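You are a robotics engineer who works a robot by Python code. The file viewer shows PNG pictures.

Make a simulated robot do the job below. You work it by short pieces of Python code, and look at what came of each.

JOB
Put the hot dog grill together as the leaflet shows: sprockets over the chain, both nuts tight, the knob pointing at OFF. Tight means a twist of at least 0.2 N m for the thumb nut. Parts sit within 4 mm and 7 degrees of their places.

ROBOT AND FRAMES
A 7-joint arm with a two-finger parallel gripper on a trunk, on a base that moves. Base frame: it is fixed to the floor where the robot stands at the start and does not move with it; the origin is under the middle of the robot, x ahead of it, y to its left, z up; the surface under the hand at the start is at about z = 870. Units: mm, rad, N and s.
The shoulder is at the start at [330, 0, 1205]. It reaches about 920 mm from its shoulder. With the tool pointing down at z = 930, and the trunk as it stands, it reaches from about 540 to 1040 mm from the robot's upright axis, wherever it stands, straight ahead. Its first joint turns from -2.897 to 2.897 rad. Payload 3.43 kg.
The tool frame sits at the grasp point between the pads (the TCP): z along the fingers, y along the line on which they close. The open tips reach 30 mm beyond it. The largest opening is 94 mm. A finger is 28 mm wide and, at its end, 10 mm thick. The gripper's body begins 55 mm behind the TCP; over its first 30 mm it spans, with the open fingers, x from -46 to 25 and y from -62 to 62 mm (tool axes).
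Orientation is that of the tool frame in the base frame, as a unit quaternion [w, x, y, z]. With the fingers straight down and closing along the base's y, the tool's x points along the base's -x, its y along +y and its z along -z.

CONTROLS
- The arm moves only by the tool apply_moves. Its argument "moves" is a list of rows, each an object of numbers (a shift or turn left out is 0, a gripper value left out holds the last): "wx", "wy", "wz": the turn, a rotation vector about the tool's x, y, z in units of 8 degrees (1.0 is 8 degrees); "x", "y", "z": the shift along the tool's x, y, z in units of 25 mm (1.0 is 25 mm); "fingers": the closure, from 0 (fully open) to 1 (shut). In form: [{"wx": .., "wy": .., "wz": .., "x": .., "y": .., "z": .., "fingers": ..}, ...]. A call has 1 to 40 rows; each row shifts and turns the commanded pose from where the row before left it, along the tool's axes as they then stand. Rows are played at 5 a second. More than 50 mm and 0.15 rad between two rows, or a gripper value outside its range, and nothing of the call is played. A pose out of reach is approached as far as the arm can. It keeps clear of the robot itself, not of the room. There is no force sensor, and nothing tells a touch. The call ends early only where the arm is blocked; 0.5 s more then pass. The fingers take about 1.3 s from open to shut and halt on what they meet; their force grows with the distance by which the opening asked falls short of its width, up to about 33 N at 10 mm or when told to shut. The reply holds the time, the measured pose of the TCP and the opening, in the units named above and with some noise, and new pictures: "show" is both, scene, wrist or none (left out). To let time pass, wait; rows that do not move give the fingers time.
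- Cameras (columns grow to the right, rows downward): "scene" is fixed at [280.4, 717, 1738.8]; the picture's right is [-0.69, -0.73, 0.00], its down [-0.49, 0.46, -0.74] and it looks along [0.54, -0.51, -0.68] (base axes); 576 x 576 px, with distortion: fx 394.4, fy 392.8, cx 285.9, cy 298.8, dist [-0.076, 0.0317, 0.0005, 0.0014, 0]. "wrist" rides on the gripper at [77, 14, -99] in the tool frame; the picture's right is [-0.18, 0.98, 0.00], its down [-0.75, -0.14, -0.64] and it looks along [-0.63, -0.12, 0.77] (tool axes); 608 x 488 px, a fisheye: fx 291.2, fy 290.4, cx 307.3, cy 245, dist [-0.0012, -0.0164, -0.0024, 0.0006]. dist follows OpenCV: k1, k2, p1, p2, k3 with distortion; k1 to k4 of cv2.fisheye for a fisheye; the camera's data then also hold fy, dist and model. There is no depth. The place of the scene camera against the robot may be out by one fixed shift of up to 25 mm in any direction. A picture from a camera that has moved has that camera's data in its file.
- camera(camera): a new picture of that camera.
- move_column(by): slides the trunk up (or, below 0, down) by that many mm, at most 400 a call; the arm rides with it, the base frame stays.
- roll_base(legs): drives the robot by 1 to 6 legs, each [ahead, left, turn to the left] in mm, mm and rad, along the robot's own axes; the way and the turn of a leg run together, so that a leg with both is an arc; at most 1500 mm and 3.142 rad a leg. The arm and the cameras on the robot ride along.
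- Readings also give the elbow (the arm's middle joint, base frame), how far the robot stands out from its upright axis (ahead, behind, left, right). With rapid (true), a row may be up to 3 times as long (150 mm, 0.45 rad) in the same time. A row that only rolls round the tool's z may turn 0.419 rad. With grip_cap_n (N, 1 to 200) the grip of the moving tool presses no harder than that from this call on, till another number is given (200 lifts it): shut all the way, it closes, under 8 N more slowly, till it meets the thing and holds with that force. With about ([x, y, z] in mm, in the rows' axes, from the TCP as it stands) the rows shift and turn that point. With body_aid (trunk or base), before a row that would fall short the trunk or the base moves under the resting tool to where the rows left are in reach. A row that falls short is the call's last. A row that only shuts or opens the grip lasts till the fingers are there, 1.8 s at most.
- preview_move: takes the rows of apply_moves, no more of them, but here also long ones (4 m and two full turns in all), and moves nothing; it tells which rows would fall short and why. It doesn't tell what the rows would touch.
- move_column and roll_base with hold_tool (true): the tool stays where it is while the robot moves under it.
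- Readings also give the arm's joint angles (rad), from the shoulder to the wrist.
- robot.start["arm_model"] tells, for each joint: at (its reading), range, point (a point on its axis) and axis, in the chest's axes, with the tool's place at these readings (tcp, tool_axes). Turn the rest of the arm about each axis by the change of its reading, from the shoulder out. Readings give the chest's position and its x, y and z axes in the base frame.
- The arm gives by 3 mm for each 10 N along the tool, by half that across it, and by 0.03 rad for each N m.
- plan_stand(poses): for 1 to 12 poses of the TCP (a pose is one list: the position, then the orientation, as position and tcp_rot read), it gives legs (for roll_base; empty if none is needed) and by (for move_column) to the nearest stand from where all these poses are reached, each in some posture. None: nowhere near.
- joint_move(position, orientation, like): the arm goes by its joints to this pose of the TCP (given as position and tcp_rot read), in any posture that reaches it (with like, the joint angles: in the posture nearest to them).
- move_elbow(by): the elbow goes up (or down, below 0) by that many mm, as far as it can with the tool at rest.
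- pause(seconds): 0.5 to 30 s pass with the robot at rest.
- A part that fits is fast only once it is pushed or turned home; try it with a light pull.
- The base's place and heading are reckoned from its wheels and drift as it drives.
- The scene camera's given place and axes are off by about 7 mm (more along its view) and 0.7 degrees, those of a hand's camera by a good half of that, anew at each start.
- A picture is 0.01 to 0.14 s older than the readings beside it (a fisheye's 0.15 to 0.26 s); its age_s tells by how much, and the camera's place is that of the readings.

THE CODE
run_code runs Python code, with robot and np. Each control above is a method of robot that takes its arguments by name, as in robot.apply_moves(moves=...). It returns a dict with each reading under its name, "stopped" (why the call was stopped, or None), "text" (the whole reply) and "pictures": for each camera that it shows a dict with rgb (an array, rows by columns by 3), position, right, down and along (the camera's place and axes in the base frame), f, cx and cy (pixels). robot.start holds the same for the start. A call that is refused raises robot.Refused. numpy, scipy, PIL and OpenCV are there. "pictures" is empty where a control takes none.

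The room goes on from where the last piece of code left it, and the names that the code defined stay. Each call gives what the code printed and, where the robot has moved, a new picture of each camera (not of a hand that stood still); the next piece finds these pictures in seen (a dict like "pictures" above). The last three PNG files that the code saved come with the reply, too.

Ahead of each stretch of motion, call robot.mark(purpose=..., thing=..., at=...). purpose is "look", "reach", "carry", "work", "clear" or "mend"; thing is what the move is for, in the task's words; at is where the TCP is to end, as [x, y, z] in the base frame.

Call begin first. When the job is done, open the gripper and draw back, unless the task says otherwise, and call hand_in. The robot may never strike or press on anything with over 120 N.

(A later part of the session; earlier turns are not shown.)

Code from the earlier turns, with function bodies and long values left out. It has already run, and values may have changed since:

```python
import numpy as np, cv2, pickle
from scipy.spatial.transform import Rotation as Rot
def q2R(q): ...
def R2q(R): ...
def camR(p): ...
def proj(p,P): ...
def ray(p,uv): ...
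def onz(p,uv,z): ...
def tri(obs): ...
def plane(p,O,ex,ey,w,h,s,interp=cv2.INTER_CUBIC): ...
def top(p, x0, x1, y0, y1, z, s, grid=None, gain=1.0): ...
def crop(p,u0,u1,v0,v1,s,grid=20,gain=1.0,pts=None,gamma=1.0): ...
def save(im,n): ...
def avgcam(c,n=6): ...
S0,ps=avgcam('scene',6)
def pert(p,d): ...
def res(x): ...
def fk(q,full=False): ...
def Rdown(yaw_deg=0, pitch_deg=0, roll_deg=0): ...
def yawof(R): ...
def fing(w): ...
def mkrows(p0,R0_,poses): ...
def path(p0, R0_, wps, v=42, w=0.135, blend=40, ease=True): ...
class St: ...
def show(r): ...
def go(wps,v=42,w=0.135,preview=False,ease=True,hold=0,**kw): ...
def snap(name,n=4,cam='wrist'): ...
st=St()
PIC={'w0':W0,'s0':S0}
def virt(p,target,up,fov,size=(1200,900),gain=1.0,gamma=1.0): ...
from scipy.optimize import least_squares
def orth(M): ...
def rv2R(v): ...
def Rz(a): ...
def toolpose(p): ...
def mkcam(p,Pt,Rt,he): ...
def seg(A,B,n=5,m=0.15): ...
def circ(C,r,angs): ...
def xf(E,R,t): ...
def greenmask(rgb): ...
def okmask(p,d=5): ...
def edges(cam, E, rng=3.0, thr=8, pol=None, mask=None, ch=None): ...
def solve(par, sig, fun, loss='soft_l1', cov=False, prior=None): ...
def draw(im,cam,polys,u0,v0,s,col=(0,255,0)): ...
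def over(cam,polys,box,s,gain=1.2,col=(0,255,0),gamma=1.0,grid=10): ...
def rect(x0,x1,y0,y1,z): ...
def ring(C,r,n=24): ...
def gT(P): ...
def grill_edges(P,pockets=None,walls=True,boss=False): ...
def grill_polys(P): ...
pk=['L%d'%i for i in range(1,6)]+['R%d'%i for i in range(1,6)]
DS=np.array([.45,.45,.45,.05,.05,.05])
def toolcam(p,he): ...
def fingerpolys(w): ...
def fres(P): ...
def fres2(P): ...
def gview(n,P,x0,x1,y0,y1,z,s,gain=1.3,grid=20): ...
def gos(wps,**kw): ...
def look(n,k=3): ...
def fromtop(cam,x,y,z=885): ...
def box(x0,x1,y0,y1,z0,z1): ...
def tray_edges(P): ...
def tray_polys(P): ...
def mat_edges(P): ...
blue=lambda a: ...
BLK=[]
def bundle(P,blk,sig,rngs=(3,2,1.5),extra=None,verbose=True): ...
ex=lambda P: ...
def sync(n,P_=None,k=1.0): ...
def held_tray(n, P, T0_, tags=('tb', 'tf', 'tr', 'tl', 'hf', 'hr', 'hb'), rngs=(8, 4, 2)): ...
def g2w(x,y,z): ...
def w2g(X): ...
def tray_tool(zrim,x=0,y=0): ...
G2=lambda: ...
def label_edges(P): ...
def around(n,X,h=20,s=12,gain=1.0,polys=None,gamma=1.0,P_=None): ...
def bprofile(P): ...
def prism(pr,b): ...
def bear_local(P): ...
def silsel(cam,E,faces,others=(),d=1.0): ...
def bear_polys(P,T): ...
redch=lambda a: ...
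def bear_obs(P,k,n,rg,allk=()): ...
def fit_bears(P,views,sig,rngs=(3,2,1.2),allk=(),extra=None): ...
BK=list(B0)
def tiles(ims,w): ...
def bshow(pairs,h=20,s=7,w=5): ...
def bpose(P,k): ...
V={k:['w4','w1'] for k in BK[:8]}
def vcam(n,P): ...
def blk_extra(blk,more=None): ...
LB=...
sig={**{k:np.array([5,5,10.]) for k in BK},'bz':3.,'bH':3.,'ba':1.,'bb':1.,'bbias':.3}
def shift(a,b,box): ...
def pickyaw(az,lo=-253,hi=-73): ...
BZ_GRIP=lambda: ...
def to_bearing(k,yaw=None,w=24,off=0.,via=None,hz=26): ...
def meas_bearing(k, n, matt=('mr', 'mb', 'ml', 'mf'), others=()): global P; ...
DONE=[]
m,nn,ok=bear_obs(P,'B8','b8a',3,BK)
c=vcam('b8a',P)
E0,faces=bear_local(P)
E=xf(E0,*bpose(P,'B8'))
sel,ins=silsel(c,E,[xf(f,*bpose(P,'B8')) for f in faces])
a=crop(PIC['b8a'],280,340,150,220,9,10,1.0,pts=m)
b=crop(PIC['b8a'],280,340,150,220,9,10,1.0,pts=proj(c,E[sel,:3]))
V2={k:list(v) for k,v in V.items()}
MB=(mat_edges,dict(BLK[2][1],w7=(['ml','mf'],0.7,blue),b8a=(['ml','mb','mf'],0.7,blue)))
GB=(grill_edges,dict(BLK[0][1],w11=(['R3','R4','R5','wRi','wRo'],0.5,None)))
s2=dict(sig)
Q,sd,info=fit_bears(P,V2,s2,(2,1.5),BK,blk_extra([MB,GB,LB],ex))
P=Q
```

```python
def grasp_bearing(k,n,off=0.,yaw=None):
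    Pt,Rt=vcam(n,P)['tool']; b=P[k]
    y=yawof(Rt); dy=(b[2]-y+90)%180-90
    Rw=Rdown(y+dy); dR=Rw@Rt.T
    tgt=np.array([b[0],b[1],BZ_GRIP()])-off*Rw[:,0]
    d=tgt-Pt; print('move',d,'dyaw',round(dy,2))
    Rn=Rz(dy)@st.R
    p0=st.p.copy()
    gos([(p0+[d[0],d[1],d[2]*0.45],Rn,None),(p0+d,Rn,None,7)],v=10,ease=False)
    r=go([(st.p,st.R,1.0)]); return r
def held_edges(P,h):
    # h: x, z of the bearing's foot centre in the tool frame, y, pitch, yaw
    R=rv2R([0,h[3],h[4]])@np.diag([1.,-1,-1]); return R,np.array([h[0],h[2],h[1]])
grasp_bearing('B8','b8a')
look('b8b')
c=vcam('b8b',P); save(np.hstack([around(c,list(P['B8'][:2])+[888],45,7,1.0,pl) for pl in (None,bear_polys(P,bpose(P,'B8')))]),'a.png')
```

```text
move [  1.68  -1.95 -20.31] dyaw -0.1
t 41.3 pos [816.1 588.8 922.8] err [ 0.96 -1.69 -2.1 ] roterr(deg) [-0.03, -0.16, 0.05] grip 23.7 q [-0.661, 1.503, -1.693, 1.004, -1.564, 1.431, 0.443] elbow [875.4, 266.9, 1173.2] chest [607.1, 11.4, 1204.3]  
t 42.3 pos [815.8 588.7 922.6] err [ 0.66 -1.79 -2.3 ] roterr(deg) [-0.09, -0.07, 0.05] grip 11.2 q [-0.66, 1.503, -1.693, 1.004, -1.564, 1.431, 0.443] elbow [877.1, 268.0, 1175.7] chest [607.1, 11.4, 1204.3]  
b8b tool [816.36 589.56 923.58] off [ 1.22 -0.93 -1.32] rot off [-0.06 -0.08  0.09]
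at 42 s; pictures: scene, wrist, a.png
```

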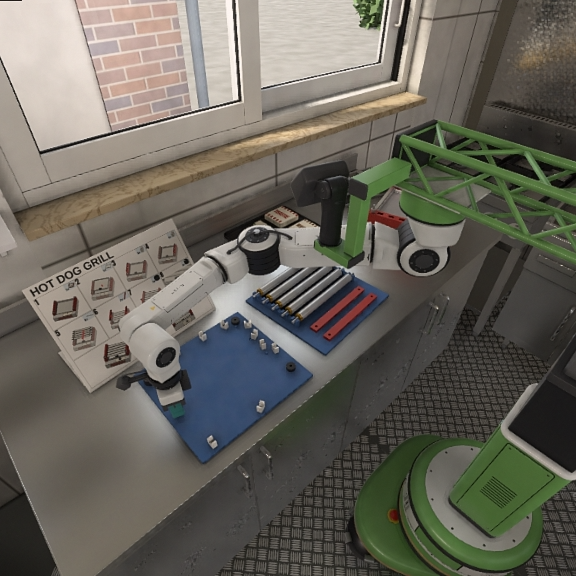

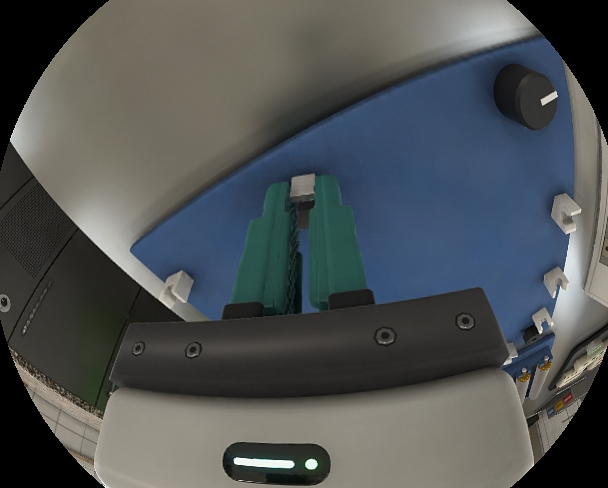

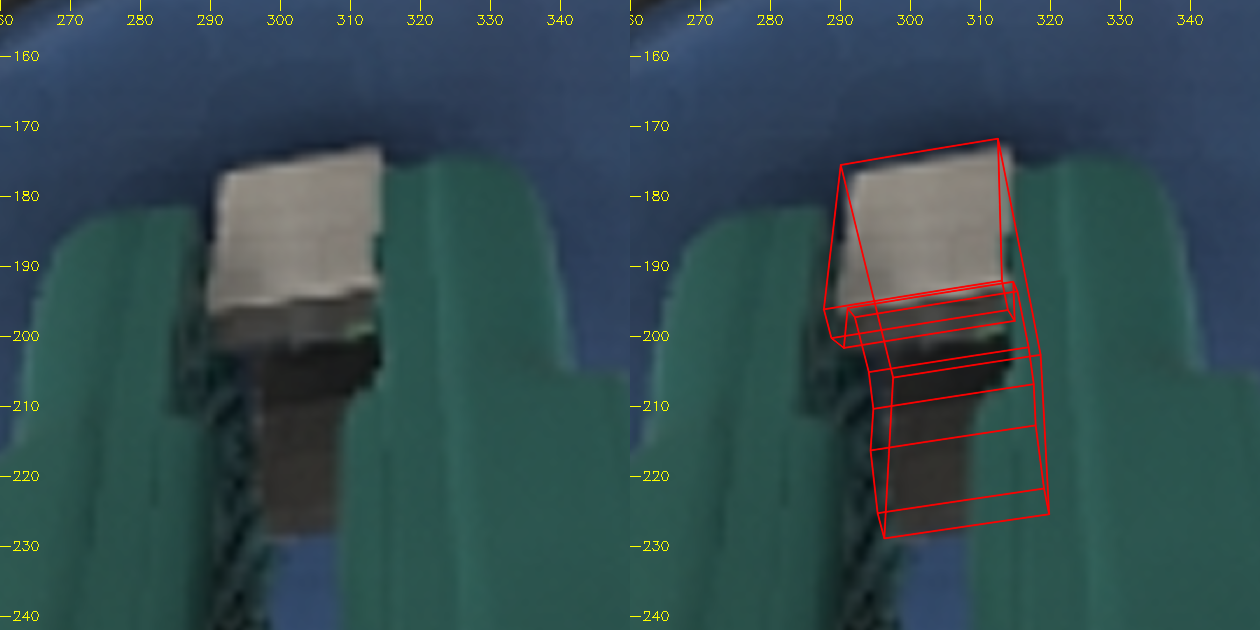

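```python
def held_E(P,h):
    a,b,H=P['ba'],P['bb'],P['bH']
    E=[seg([a,-4,0],[a,4,0],6,0),seg([a,-4,H],[a,3,H],6,0),seg([-a,-3.5,H],[-a,0.0,H],4,0),seg([a,b,3],[a,b,H-3],5,0),seg([a,-b,0.5],[a,-b,5],2,0),seg([-a,-3.5,H],[-a,0.0,H],4,0)]
    # bearing frame: y is flipped against the tool's
    E[1]=seg([a,-3,H],[a,4,H],6,0); E[2]=seg([-a,0.5,H],[-a,4,H],4,0); E=E[:5]
    tag=np.concatenate([[t]*len(e) for t,e in zip(('bot','top','far','left','right'),E)])
    return xf(np.vstack(E),*held_edges(P,h)),tag
def meas_held(n,h0,sg=(2,0.4,0.3,0.3,0.3),rngs=(3,2,1.5),tags=('bot','top','far','left')):
    c=toolcam(PIC[n],P['he']); X={'h':np.array(h0,float)}
    for rg in rngs:
        E,tag=held_E(P,X['h']); m,nn,ok=edges(c,E,rg,4); ok&=np.isin(tag,tags)
        fun=lambda X:((proj(c,held_E(P,X['h'])[0][ok,:3])-m[ok])*nn[ok]).sum(1)/0.4
        X=solve(X,{'h':np.array(sg,float)},fun,'soft_l1',False,{'h':np.array(h0,float)})
    r=fun(X)*0.4; print('held',X['h'],{str(t):(int((tag[ok]==t).sum()),round(float(np.median(r[tag[ok]==t])),2)) for t in np.unique(tag[ok])})
    return X['h']
def mat_view(n,skip=()):
    global P
    c=vcam(n,P); ks=[]
    for k in BK:
        if k in DONE or k in skip: continue
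        u,v=proj(c,list(P[k][:2])+[890])
        if 10<u<598 and 10<v<340 and PIC[n]['mask'][int(v),int(u)]: ks.append(k)
    me=blk_extra([(mat_edges,{n:(['ml','mb','mf','mr'],1.2,blue)})])
    if ks: P,sd,info=fit_bears(P,{k:[n] for k in ks},{'d_'+n:DS*1.3},(3,2,1.5),[k for k in BK if k not in DONE],me)
    else: info={}
    print('view',n,P['d_'+n],info)
mat_view('b8b',['B8']); Pt,Rt=vcam('b8b',P)['tool']
h=meas_held('b8b',[0,Pt[2]-P['bz'],0,0,0]); print('z prior',Pt[2]-P['bz'])
DONE.append('B8')
def pocket(nm): return (int(nm[1])-3)*P['pitch'],(1 if nm[0]=='L' else -1)*P['hy']
def pocket_tool(nm,h,z):
    R=Rdown(P['g'][3]-180); x,y=pocket(nm); return g2w(x,y,z)-R@[h[0],h[2],h[1]],R
def to_pocket(nm,h,z=9,via=None,bias=(0,0,0)):
    tgt,R=pocket_tool(nm,h,z); robot.mark(purpose='carry',thing='bearing',at=pocket_tool(nm,h,-10)[0].round().tolist())
    tgt=tgt-np.array(bias); y0=(yawof(st.R)+300)%360-300; y1=P['g'][3]-180
    wps=[(st.p+[0,0,18],st.R,None,18),(st.p+[0,0,55],st.R,None)]
    for X,f in (via or [([905,60,1050],0.55),([895,-240,1085],0.9)]): wps.append((X,Rdown(y0+(y1-y0)*f),None))
    d=np.array(wps[-1][0])-tgt; d[2]=0; d/=np.linalg.norm(d)
    wps+=[(tgt+d*22+[0,0,45],R,None),(tgt+[0,0,12],R,None,24),(tgt,R,None,10)]
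    return gos(wps,hold=2)
def grill_view(n,tags,rngs=(4,2.5,1.5),k=1.5):
    global P
    P,sd=bundle(P,[(grill_edges,{n:(tags,0.5,None)})],{'d_'+n:DS*k},rngs); print('d',P['d_'+n],sd['d_'+n])
def held_in_grill(n,h,nm):
    Pt,Rt=vcam(n,P)['tool']; Rh,th=held_edges(P,h); X=w2g(Rt@th+Pt)-[*pocket(nm),0]
    e=np.degrees(Rot.from_matrix(Rz(-P['g'][3])@Rt@Rh).as_rotvec()); print('foot - pocket',X,'tilt/yaw',e); return X,e
def show_place(n,h,nm,hh=45,s=7):
    c=vcam(n,P); Pt,Rt=c['tool']; Rh,th=held_edges(P,h); X=Rt@th+Pt
    return np.hstack([around(c,X+[0,0,5],hh,s,1.1,pl) for pl in(None,grill_polys(P)+bear_polys(P,(Rt@Rh,X))[:2])])
st.p=st.p+[0.3,-0.3,-0.6]
to_pocket('L1',h)
look('b8c')
h=meas_held('b8c',h,(1,0.2,0.2,0.3,0.3))
grill_view('b8c',[t for t in pk if t!='L1']+['wLo','wLi','wRo','wRi'])
X,e=held_in_grill('b8c',h,'L1'); save(show_place('b8c',h,'L1'),'a.png')
```

```text
view b8b [ 0.06 -0.07 -0.76 -0.01 -0.01 -0.02] {('B1', 'b8b'): (20, 0.15), ('B2', 'b8b'): (30, 0.18), ('B3', 'b8b'): (39, 0.14), ('B9', 'b8b'): (17, 0.21)}
held [-0.06 43.16 -0.08 -0.29  0.07] {'bot': (6, 0.27), 'far': (4, -0.31), 'left': (5, -0.07), 'top': (6, -0.07)}
z prior 42.70703491472534
t 49.0 pos [ 802.7 -403.6 1036.6] err [-0.72  0.5  -0.32] roterr(deg) [-0.03, 0.23, 0.06] grip 11.1 q [2.018, 1.576, -1.477, 1.738, -1.553, 1.667, -0.576] elbow [479.6, -337.6, 1209.5] chest [605.8, 10.9, 1204.9]  
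b8c tool [ 801.81 -403.5  1036.7 ] off [-1.62  0.6  -0.22] rot off [-0.08  0.23  0.04]
held [-0.14 43.26  0.08 -0.46  0.18] {'bot': (6, 0.13), 'far': (2, -0.55), 'left': (5, 0.13), 'top': (6, -0.08)}
grill_edges b8c 42 med 0.17 {}
d [ 0.13  1.31  0.04  0.02 -0.01  0.03] [0.11 0.11 0.35 0.07 0.07 0.06]
foot - pocket [-1.11  2.11  8.72] tilt/yaw [ 0.01  0.69 -0.1 ]
at 49 s; pictures: scene, wrist, a.png
```

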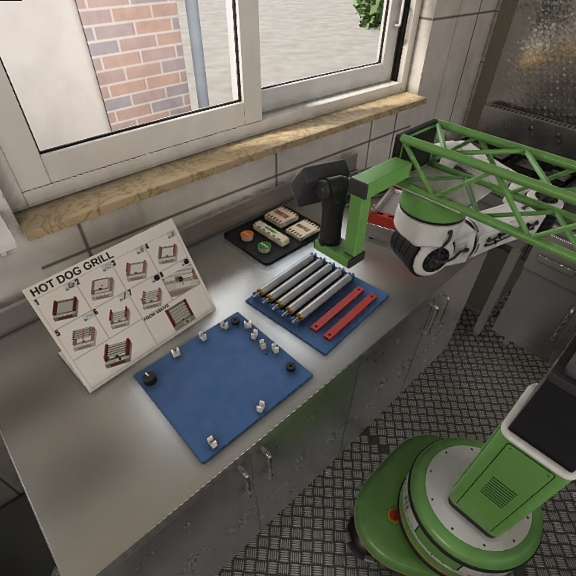

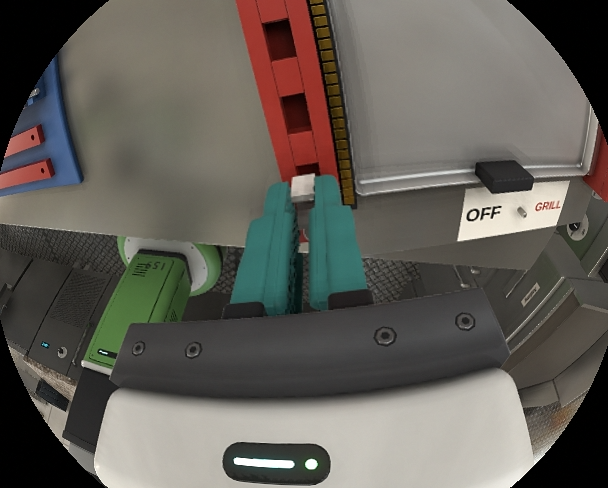

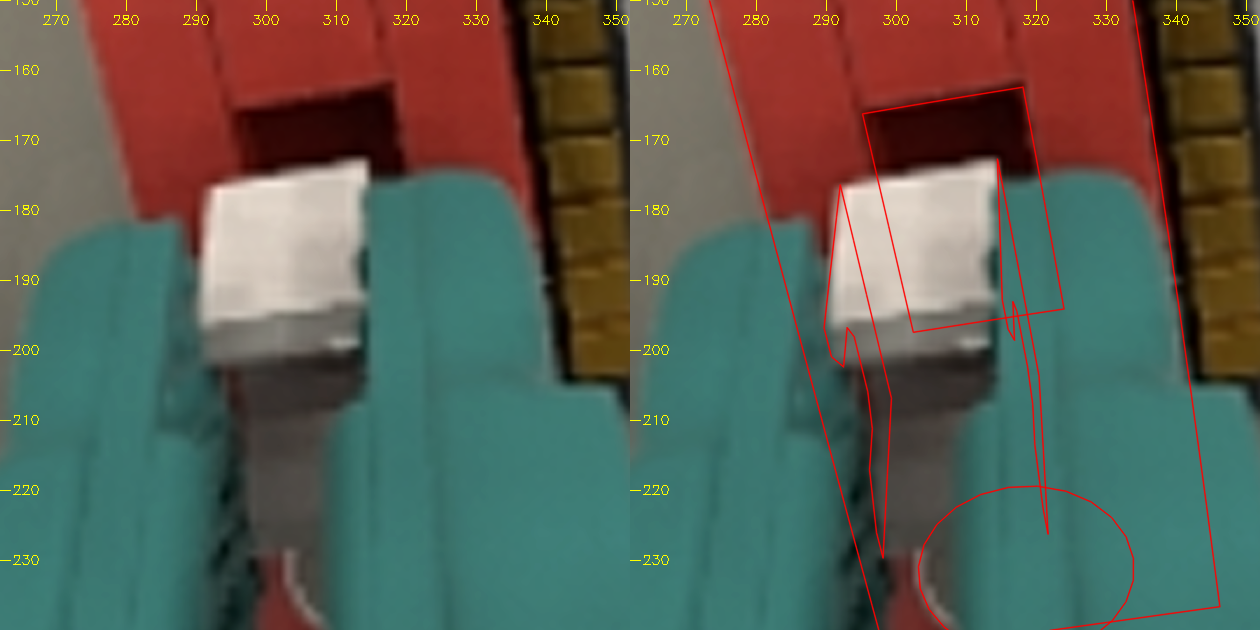

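```python
def grill_view(n,tags,rngs=(4,2.5,1.5),k=1.5,label=True):
    global P
    blk=[(grill_edges,{n:(tags,0.5,None)})]+([(label_edges,{n:(['ll','lr','lf'],0.9,None)})] if label else [])
    P,sd=bundle(P,blk,{'d_'+n:DS*k},rngs); print('d',P['d_'+n],sd['d_'+n][:3])
def gmove(d,v=4,hold=2,rot=None):
    Rg=Rz(P['g'][3]); R=st.R if rot is None else Rg@rv2R(rot)@Rg.T@st.R
    return gos([(st.p+Rg@np.array(d,float),R,None)],v=v,hold=hold,ease=False)
def check(n,nm,h,tags):
    look(n); h=meas_held(n,h,(1,0.15,0.2,0.1,0.2)); grill_view(n,tags); X,e=held_in_grill(n,h,nm); return h,X,e
h=np.array([-0.1,43.0,0.05,0,0])
TL=pk+['wLo','wLi','wRo','wRi']
gmove([1.1,-2.1,-6.5])
h,X,e=check('b8d','L1',h,[t for t in TL if t!='L1']); save(show_place('b8d',h,'L1',30,10),'a.png')
```

```text
t 49.9 pos [ 804.3 -405.6 1030.3] err [-0.79  0.19 -0.12] roterr(deg) [-0.05, 0.34, 0.06] grip 11.1 q [2.012, 1.569, -1.485, 1.731, -1.562, 1.66, -0.579] elbow [480.9, -339.7, 1209.7] chest [605.8, 10.9, 1204.9]  
b8d tool [ 803.75 -405.69 1030.78] off [-1.34  0.09  0.36] rot off [-0.07  0.28  0.08]
held [ 0.08 43.05  0.18 -0.05  0.04] {'bot': (6, 0.28), 'far': (3, -0.32), 'left': (5, 0.17), 'top': (6, -0.29)}
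grill_edges b8d 41 med 0.16 {}
label_edges b8d 36 med 0.06 {}
d [ 0.34  1.7   0.37 -0.01  0.    0.02] [0.1  0.09 0.24]
foot - pocket [ 0.59 -0.35  3.35] tilt/yaw [0.01 0.34 0.06]
at 50 s; pictures: scene, wrist, a.png
```

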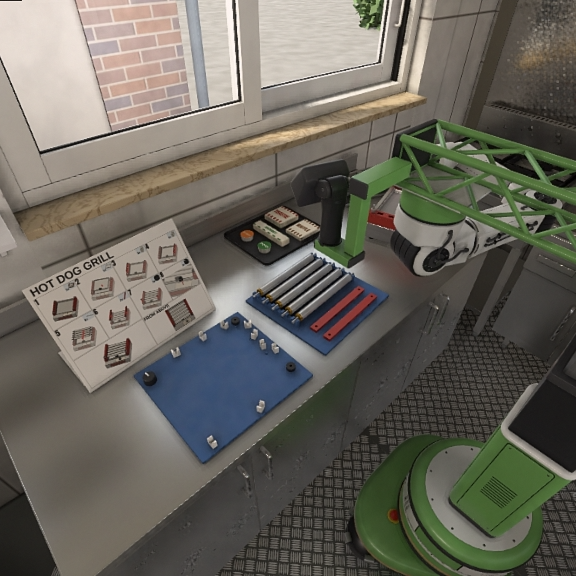

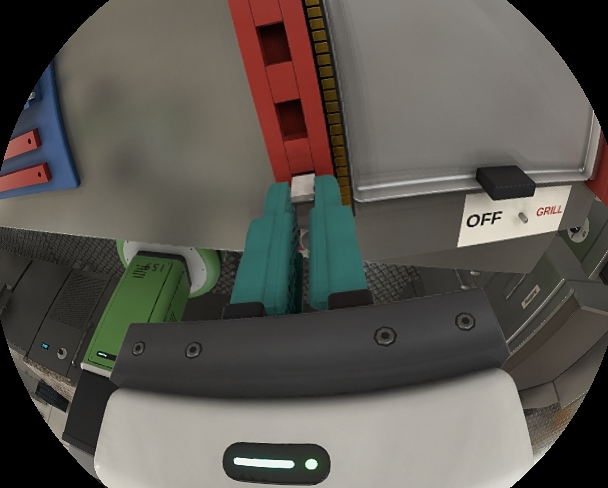

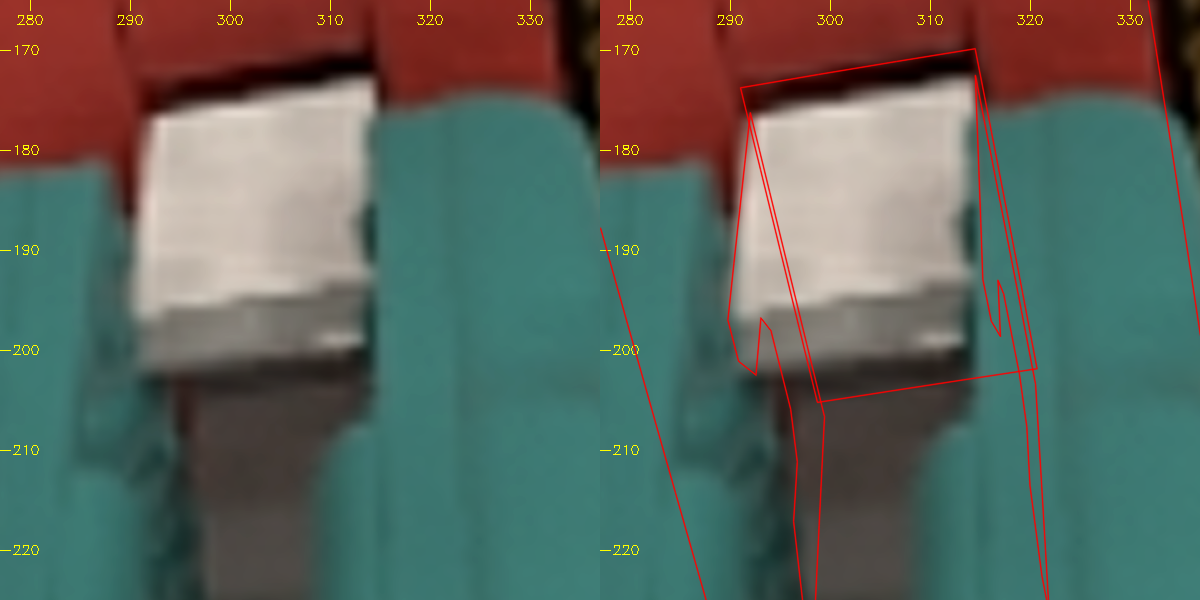

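```python
Rg=Rz(P['g'][3])
gos([(st.p+Rg@[-0.5,0.25,-2],st.R,None),(st.p+Rg@[-0.5,0.25,-7.5],st.R,None)],v=2.8,hold=2,ease=False)
look('b8e'); grill_view('b8e',[t for t in TL if t!='L1']); h2=meas_held('b8e',h,(1,1,0.2,0.1,0.2),tags=('top','far','left')); X,e=held_in_grill('b8e',h,'L1'); save(show_place('b8e',h,'L1',30,10),'a.png')
```

```text
t 51.0 pos [ 802.  -404.7 1023.2] err [-2.54  1.    0.28] roterr(deg) [-0.03, 0.23, 0.06] grip 11.1 q [2.016, 1.559, -1.496, 1.733, -1.573, 1.651, -0.581] elbow [479.4, -340.5, 1205.0] chest [605.8, 10.9, 1204.9]  
b8e tool [ 802.28 -405.17 1023.51] off [-2.26  0.52  0.59] rot off [-0.03  0.23  0.07]
grill_edges b8e 41 med 0.22 {}
label_edges b8e 36 med 0.05 {}
d [ 0.68  0.98 -0.12 -0.02  0.01  0.02] [0.09 0.09 0.23]
held [-0.01 43.47  0.19 -0.04  0.06] {'far': (2, -0.13), 'left': (5, 0.11), 'top': (6, -0.01)}
foot - pocket [-0.51 -0.2  -4.42] tilt/yaw [0.02 0.29 0.06]
at 51 s; pictures: scene, wrist, a.png
```

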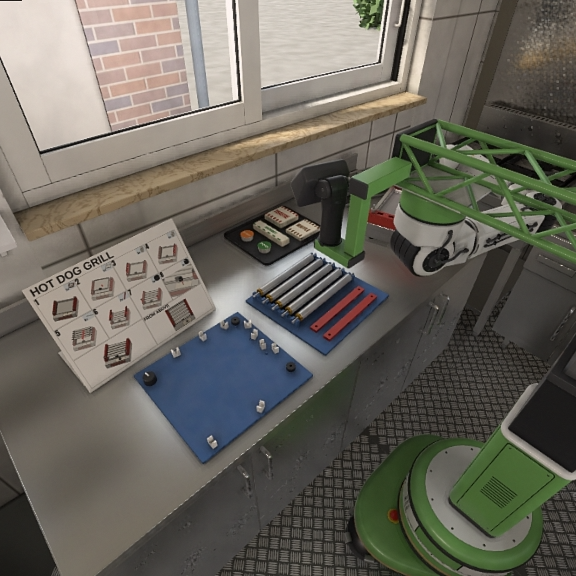

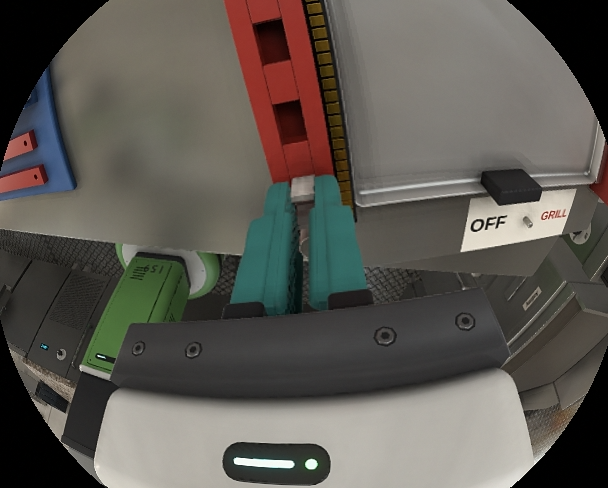

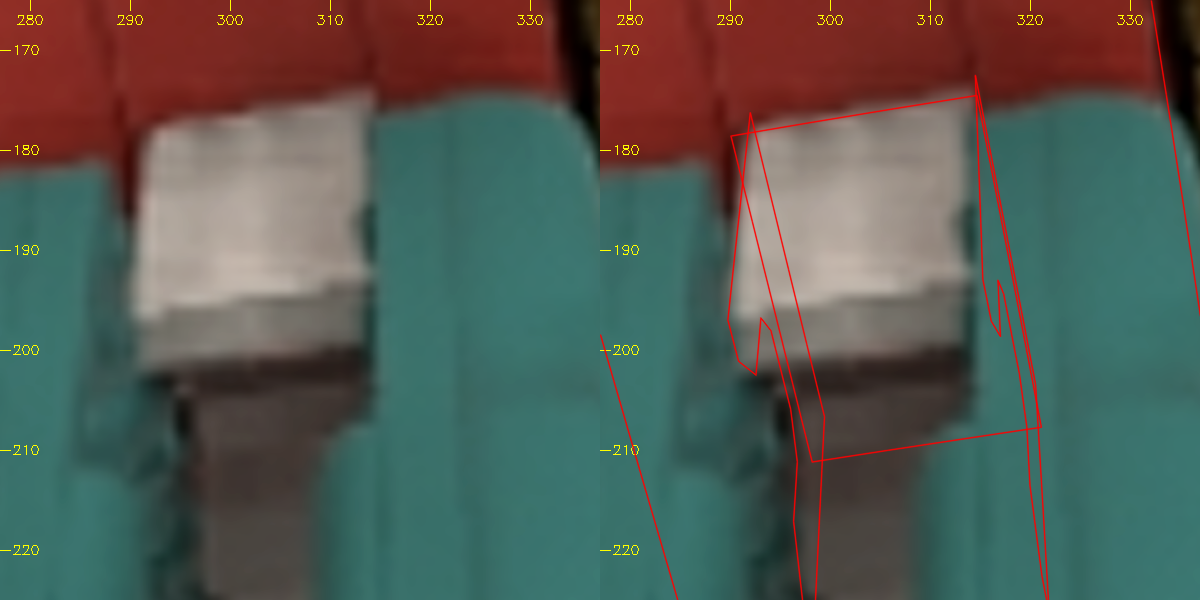

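```python
robot.mark(purpose='work',thing='bearing: press home in its pocket',at=(st.p+[0,0,-7]).round().tolist())
gmove([0.3,0.1,-8.5],v=4)
look('b8f'); grill_view('b8f',[t for t in TL if t!='L1']); h2=meas_held('b8f',h,(0.2,1.5,0.2,0.1,0.2),tags=('top','far','left')); X,e=held_in_grill('b8f',h2,'L1'); save(show_place('b8f',h2,'L1',30,10),'a.png')
```

```text
t 52.1 pos [ 804.6 -404.1 1017.7] err [-0.2   1.41  3.28] roterr(deg) [-0.05, 0.34, 0.06] grip 11.1 q [2.014, 1.552, -1.503, 1.735, -1.581, 1.644, -0.578] elbow [480.1, -336.9, 1200.6] chest [605.6, 11.0, 1205.1]  
b8f tool [ 803.62 -404.51 1018.16] off [-1.18  1.    3.74] rot off [-0.08  0.25  0.06]
grill_edges b8f 41 med 0.25 {}
label_edges b8f 36 med 0.09 {}
d [-0.05  0.62  0.27 -0.04  0.01  0.01] [0.09 0.08 0.22]
held [ 0.06 43.21  0.27 -0.05  0.06] {'far': (3, -0.06), 'left': (4, 0.02), 'top': (6, -0.01)}
foot - pocket [ 0.11 -0.22 -9.55] tilt/yaw [-0.04  0.33  0.01]
at 52 s; pictures: scene, wrist, a.png
```

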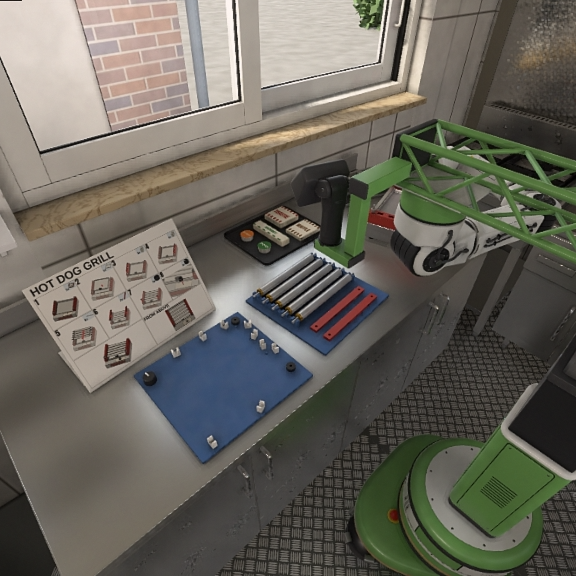

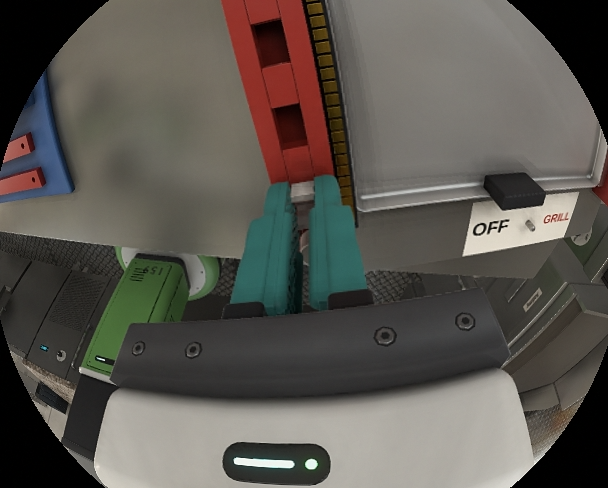

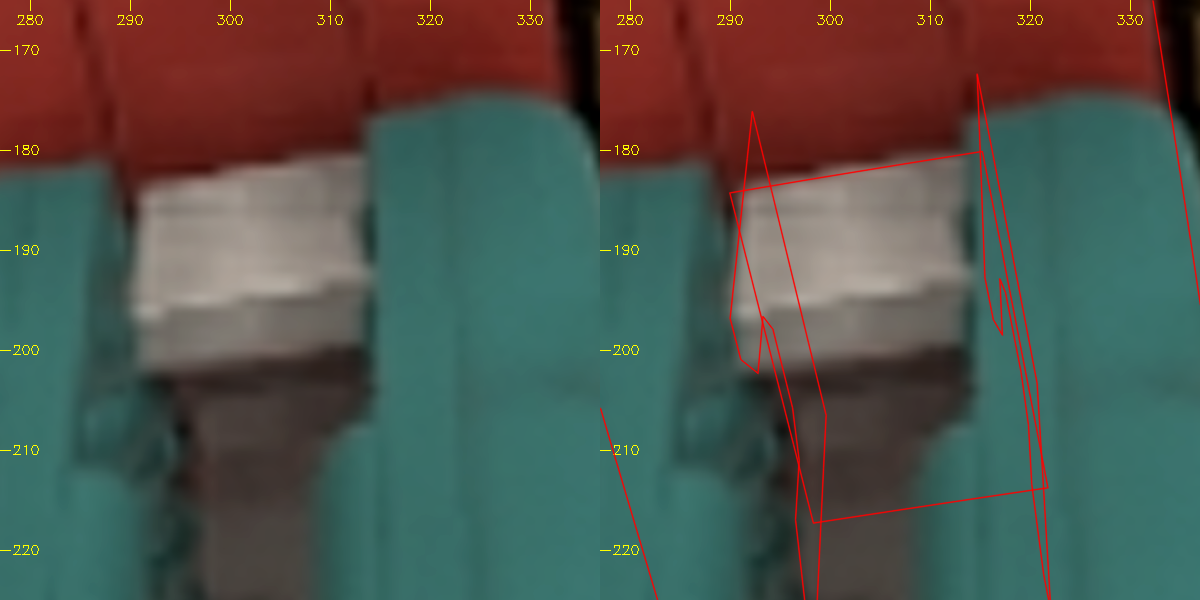

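```python
robot.mark(purpose='work',thing='bearing: light pull to check the fit',at=(st.p+[0,0,5]).round().tolist())
gmove([0,0,5.3],v=3)
look('b8g'); grill_view('b8g',[t for t in TL if t!='L1']); h2=meas_held('b8g',h,(0.2,1.5,0.2,0.1,0.2),tags=('top','far','left')); X,e=held_in_grill('b8g',h2,'L1')
```

```text
t 53.0 pos [ 803.6 -404.  1020.2] err [-1.2   1.51  0.48] roterr(deg) [-0.05, 0.34, 0.06] grip 11.1 q [2.014, 1.555, -1.501, 1.733, -1.578, 1.646, -0.579] elbow [482.3, -341.9, 1202.9] chest [605.8, 10.9, 1204.9]  
b8g tool [ 803.44 -404.99 1020.5 ] off [-1.35  0.52  0.78] rot off [-0.07  0.27  0.06]
grill_edges b8g 41 med 0.18 {}
label_edges b8g 36 med 0.08 {}
d [ 0.24  1.04 -0.45  0.    0.01  0.03] [0.09 0.08 0.22]
held [ 0.08 43.1   0.2  -0.05  0.06] {'far': (3, 0.07), 'left': (4, 0.05), 'top': (6, 0.02)}
foot - pocket [ 0.23 -0.2  -7.81] tilt/yaw [0.02 0.33 0.04]
at 53 s; pictures: scene, wrist
```

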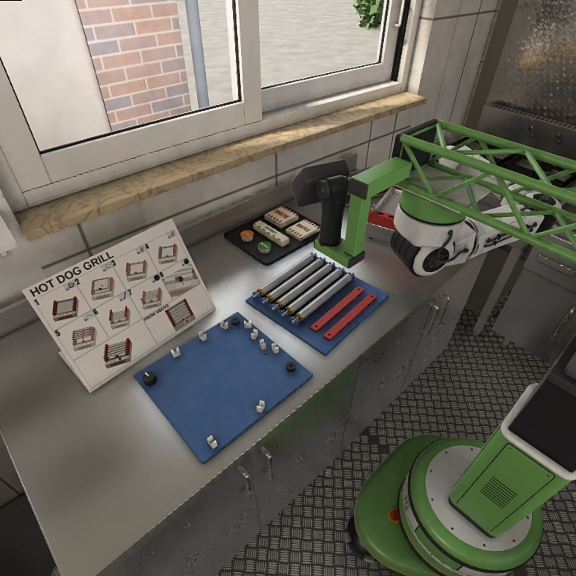

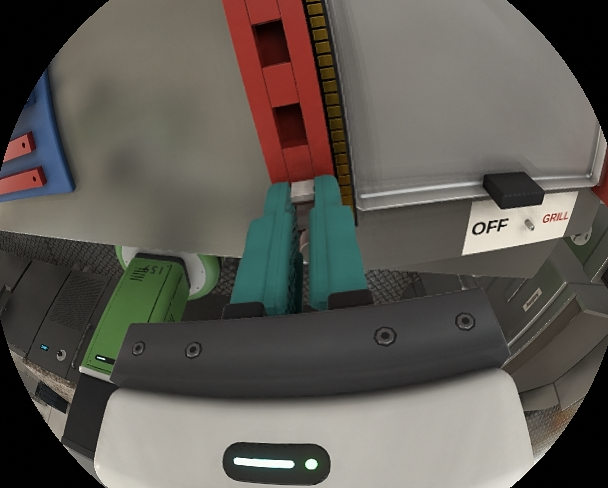

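```python
robot.mark(purpose='work',thing='bearing: press home firmly and check with a light pull',at=(st.p+[0,0,-2]).round().tolist())
gmove([0,0,-9.8],v=4)
look('b8h'); grill_view('b8h',[t for t in TL if t!='L1']); h2=meas_held('b8h',h,(0.2,1.5,0.2,0.1,0.2),tags=('top','far','left')); X,e=held_in_grill('b8h',h2,'L1')
gmove([0,0,9.2],v=4)
look('b8i'); grill_view('b8i',[t for t in TL if t!='L1']); h2=meas_held('b8i',h,(0.2,1.5,0.2,0.1,0.2),tags=('top','far','left')); X,e=held_in_grill('b8i',h2,'L1')
c=vcam('b8c',P); pl=[xf(rect(x-P['pa'],x+P['pa'],144-P['pb'],144+P['pb'],z),*gT(P)) for x in(-40,0) for z in(0,-10)]
save(np.hstack([over(c,p_,(250,330,10,150),6,2.2,(0,255,0),0.7) for p_ in([],pl)]),'a.png')
```

```text
t 54.1 pos [ 802.8 -404.5 1018.2] err [-2.    1.01  8.28] roterr(deg) [-0.02, 0.11, 0.06] grip 11.1 q [2.014, 1.552, -1.504, 1.733, -1.581, 1.642, -0.579] elbow [479.1, -340.3, 1200.8] chest [605.4, 11.2, 1205.2]  
b8h tool [ 803.03 -405.16 1018.44] off [-1.76  0.35  8.52] rot off [-0.08  0.13  0.04]
grill_edges b8h 41 med 0.22 {}
label_edges b8h 36 med 0.07 {}
d [ 0.63  1.04 -0.06 -0.01  0.    0.03] [0.09 0.08 0.22]
held [ 0.05 43.23  0.28 -0.04  0.06] {'far': (3, -0.06), 'left': (4, 0.04), 'top': (6, 0.04)}
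foot - pocket [ 0.22 -0.48 -9.6 ] tilt/yaw [-0.05  0.2   0.01]
t 55.3 pos [ 803.4 -404.5 1019.3] err [-1.4   1.01  0.18] roterr(deg) [0.06, 0.36, 0.06] grip 11.1 q [2.014, 1.555, -1.503, 1.733, -1.578, 1.644, -0.579] elbow [481.5, -340.7, 1202.2] chest [605.8, 10.9, 1204.9]  
b8i tool [ 803.39 -405.   1019.57] off [-1.41  0.51  0.45] rot off [-0.02  0.29  0.05]
grill_edges b8i 41 med 0.17 {}
label_edges b8i 36 med 0.06 {}
d [ 0.38  0.81 -0.49 -0.02  0.01  0.03] [0.09 0.08 0.22]
held [ 0.06 43.23  0.23 -0.04  0.06] {'far': (3, -0.08), 'left': (4, 0.08), 'top': (6, 0.1)}
foot - pocket [ 0.2  -0.46 -8.91] tilt/yaw [0.05 0.34 0.01]
at 55 s; pictures: scene, wrist, a.png
```

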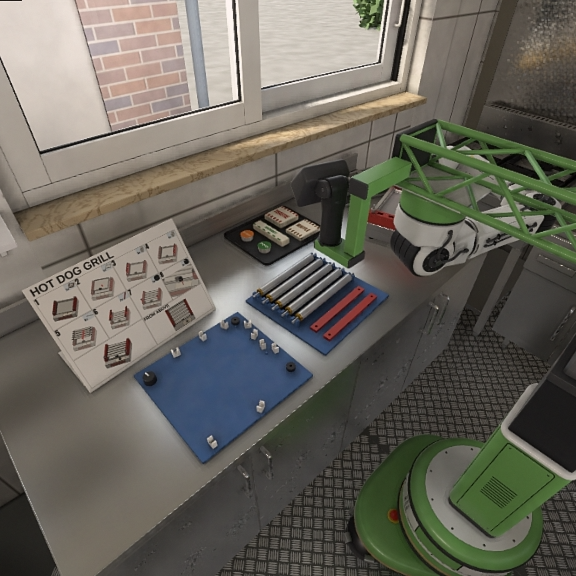

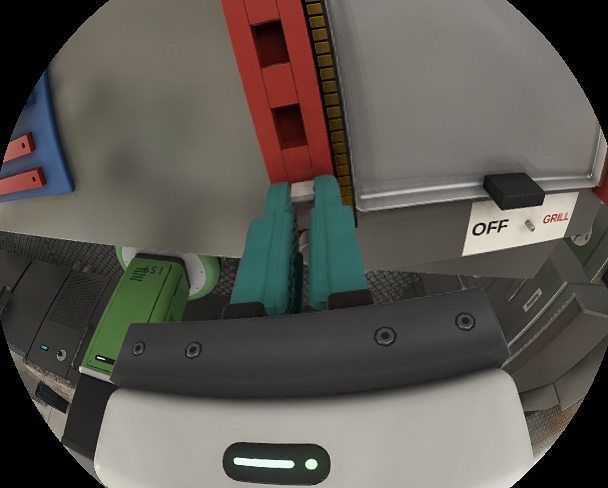

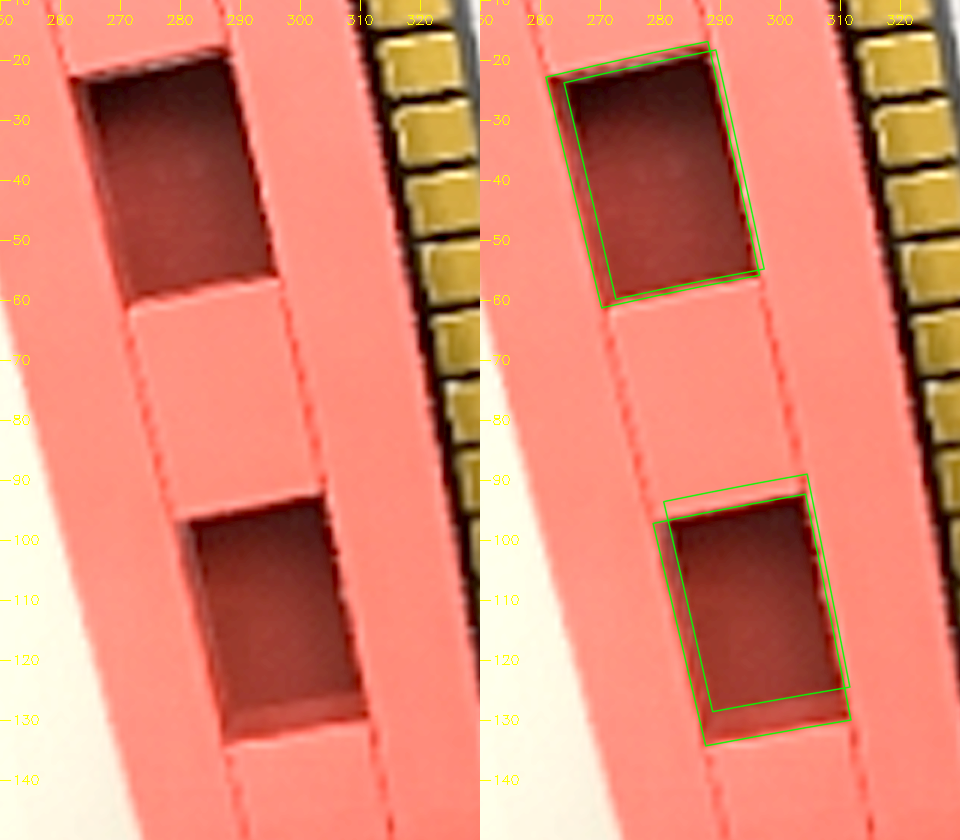

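```python
# re-centre the grill pose on the settled close views
dm=np.mean([P['d_b8'+c][:3] for c in 'cdefghi'],0); print(dm)
P['g']=P['g']-np.r_[dm,0]
for n in PIC:
    if n[:2]=='b8' and n[2] in 'cdefghi' or n in('w2','w3','w8','w9','w10','w11'): P['d_'+n]=P['d_'+n]-np.r_[dm,0,0,0]
def release(w=24,thing='bearing'):
    robot.mark(purpose='clear',thing=thing,at=(st.p+[0,0,55]).round().tolist()); go([(st.p,st.R,fing(w))])
def to_bearing(k,yaw=None,w=24,off=0.,via=None,hz=24,bias=(0.9,-0.6,-1.9)):
    b=P[k]; yaw=pickyaw(b[2]) if yaw is None else yaw; R=Rdown(yaw); tgt=np.array([b[0],b[1],BZ_GRIP()])-off*R[:,0]
    robot.mark(purpose='reach',thing='bearing',at=tgt.round().tolist()); tgt=tgt-np.array(bias)
    y0=(yawof(st.R)+300)%360-300
    wps=[(st.p+[0,0,16],st.R,fing(w),16),(st.p+[0,0,52],st.R,fing(w))]
    for X,f in (via or [([895,-240,1075],0.1),([905,60,1040],0.5)]): wps.append((X,Rdown(y0+(yaw-y0)*f),fing(w)))
    d=np.array(wps[-1][0])-tgt; d[2]=0; d/=np.linalg.norm(d)
    wps+=[(tgt+d*25+[0,0,hz+35],R,fing(w)),(tgt+[0,0,hz+10],R,fing(w),25),(tgt+[0,0,hz],R,fing(w),12)]
    return gos(wps,hold=2)
def meas_bearing(k,n):
    global P
    mat_view(n,[k]); b0=P[k].copy()
    P,sd,info=fit_bears(P,{k:[n]},{k:np.array([3,3,4.])},(5,3,2,1.5),[j for j in BK if j not in DONE],None)
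    Pt,Rt=vcam(n,P)['tool']; Rb,tb=bpose(P,k)
    print(k,P[k],'change',P[k]-b0,'base in tool',Rt.T@(tb-Pt),info)
    save(around(n,list(P[k][:2])+[888],45,6,1.0,bear_polys(P,bpose(P,k))),'a.png')
# scene camera against the measured mat things
pts={'B9':((211.5,437),),}
SC=[(np.r_[xf(np.array([sx*P['ma'],sy*P['mb'],0]),Rz(P['mat'][3]),P['mat'][:3])],uv) for sx,sy,uv in[(-1,-1,(312.3,374.3)),(-1,1,(202.7,462)),(1,1,(133.5,375.5)),(1,-1,(237.2,311.7))]]
SC+=[(g2w(-108,144,32),(433.5,220.5))]
o=least_squares(lambda x:np.r_[np.concatenate([(proj(pert(S0,x),X)-uv)/0.5 for X,uv in SC]),x[:3]/15,x[3:]/0.5],np.zeros(6)); print(o.x,o.fun[:10]*0.5); S0c=pert(S0,o.x)
c1=vcam('w1',P)
for n,a,b in[('nut icon',(156.5,277.7),(501,226.5)),('L of title',(113.5,256.2),(524.5,291)),('bottom right',(215.7,310.5),(407.5,149.5))]: print(n,*tri([(S0c,a),(c1,b)]))
release()
to_bearing('B9'); look('b9a'); meas_bearing('B9','b9a')
```

```text
[ 0.34  1.07 -0.06]
[-7.94 23.19 -7.39  0.47  0.41  0.4 ] [ 0.42  0.07 -0.43  0.21  0.12 -0.19  0.32  0.03 -0.44 -0.11]
nut icon [1134.33  434.46 1025.7 ] [[0.1, 0.1], [0.1, 0.2]]
L of title [1247.58  497.9  1078.94] [[-0.9, -1.8], [-0.4, -2.8]]
bottom right [1056.3   309.47  867.52] [[0.3, 0.2], [0.3, 0.4]]
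t 56.1 pos [ 803.5 -404.7 1019.2] err [-1.3   0.81  0.08] roterr(deg) [0.06, 0.36, 0.06] grip 24.1 q [2.012, 1.555, -1.503, 1.731, -1.578, 1.644, -0.579] elbow [481.5, -340.7, 1202.2] chest [605.8, 10.9, 1204.9]  
t 62.4 pos [724.1 512.  988.2] err [ 27.32 -63.91  39.73] roterr(deg) [-0.57, 0.24, 0.85] grip 24.1 q [-0.546, 1.593, -1.62, 1.513, -1.539, 1.531, 2.084] elbow [905.8, 235.8, 1209.2] chest [605.1, 10.9, 1202.0] STOP stopped in row 28: the arm was blocked (arm near the robot's body); the commanded pose is now the measured one
clock: 62.4
position: [724.1, 512.0, 988.2]
tcp_rot: [0.005, 1.0, -0.01, -0.002]
grip_width: 24.1
joint angles: [-0.546, 1.593, -1.62, 1.513, -1.539, 1.531, 2.084]
elbow: [905.8, 235.8, 1209.2]
joints allow a turn about the tool's z of: [0.873, -5.061]
trunk travel left (down, up): [-397.0, 213.0]
robot x, y, heading: [274.0, 7.7, -0.001]
stands out: [697.0, 450.0, 577.0, 291.0]
chest position: [605.1, 10.9, 1202.0]
chest axes: [[1.0, 0.0023, 0.0], [-0.0023, 1.0, -0.0003], [0.0, 0.0003, 1.0]]
stopped in row 28: the arm was blocked (arm near the robot's body); the commanded pose is now the measured one
b9a tool [723.75 511.9  988.84] off [ 26.97 -64.01  40.38] rot off [-0.61  0.16  0.71]
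view b9a [ 1.91 -1.14 -0.48 -0.   -0.05  0.02] {('B10', 'b9a'): (30, 0.19)}
B9 [696.75 574.84  -1.63] change [-0.93 -0.47  0.36] base in tool [-30.14 -64.6  107.61] {('B9', 'b9a'): (31, 0.12)}
at 62 s; pictures: scene, wrist, a.png
```

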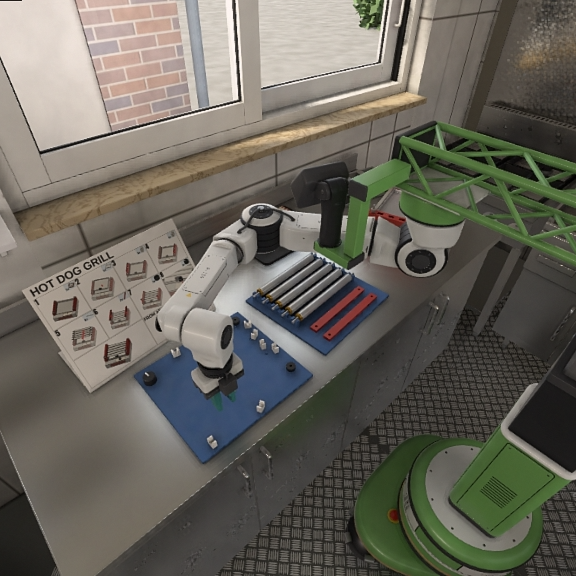

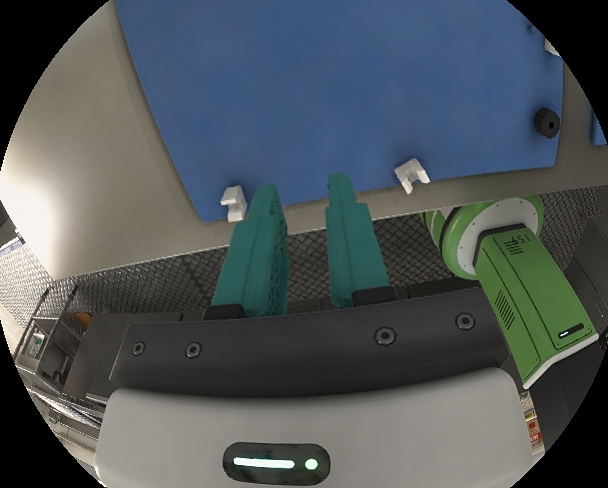

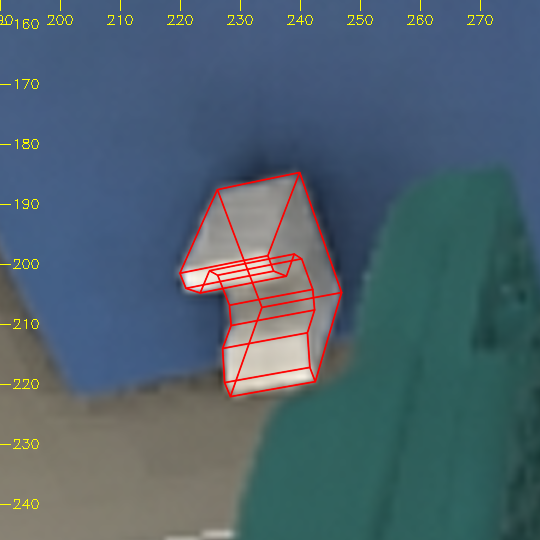

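```python
robot.mark(purpose='mend',thing='raise the trunk so the arm clears the head bracket on the way to the bearing',at=[724,512,988])
r=robot.move_column(by=100,hold_tool=True); print(r['text']); st.r=r
p=snap('tmp',1); Pt,Rt=toolpose(p); st.p=Pt.copy(); st.R=Rt.copy(); print(st.p,yawof(st.R))
def resync():
    p=snap('tmp',1); st.p,st.R=toolpose(p)
_go=go
def go(wps,**kw):
    r=_go(wps,**kw)
    if not kw.get('preview') and r['stopped']:
        resync(); raise RuntimeError('stopped')
    return r
b=P['B9']; R=Rdown(b[2]-180); tgt=np.array([b[0],b[1],BZ_GRIP()])
robot.mark(purpose='reach',thing='bearing',at=tgt.round().tolist())
gos([(tgt+[2,-6,38],R,None),(tgt+[0,0,24],R,None,12)],v=25,hold=2)
look('b9b'); meas_bearing('B9','b9b')
```

```text
clock: 64.7
position: [724.9, 510.5, 988.7]
tcp_rot: [0.005, 1.0, -0.01, -0.002]
grip_width: 24.1
joint angles: [-0.559, 1.447, -1.73, 1.468, -1.672, 1.41, 2.068]
elbow: [898.1, 238.7, 1250.4]
trunk travel left (down, up): [-497.0, 113.0]
robot x, y, heading: [274.1, 7.6, -0.001]
stands out: [690.0, 450.0, 578.0, 290.0]
chest position: [606.2, 11.3, 1305.3]
chest axes: [[1.0, 0.0018, -0.0001], [-0.0018, 1.0, -0.0001], [0.0001, 0.0001, 1.0]]
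[725.03 510.63 989.32] 178.78337506205662
t 66.3 pos [696.5 574.8 946.5] err [-0.25 -0.04 -0.07] roterr(deg) [0.0, 0.11, -0.2] grip 24.1 q [-0.761, 1.377, -1.728, 1.166, -1.689, 1.351, 1.988] elbow [841.9, 290.7, 1229.1] chest [606.2, 11.4, 1305.3]  
b9b tool [696.41 574.98 946.43] off [-0.34  0.14 -0.13] rot off [ 0.01  0.11 -0.16]
view b9b [ 0.39  0.93 -0.16  0.02 -0.    0.01] {('B10', 'b9b'): (26, 0.09)}
B9 [697.46 575.62  -2.02] change [ 0.71  0.78 -0.39] base in tool [ 0.79  0.31 66.15] {('B9', 'b9b'): (31, 0.12)}
at 66 s; pictures: scene, wrist, a.png
```

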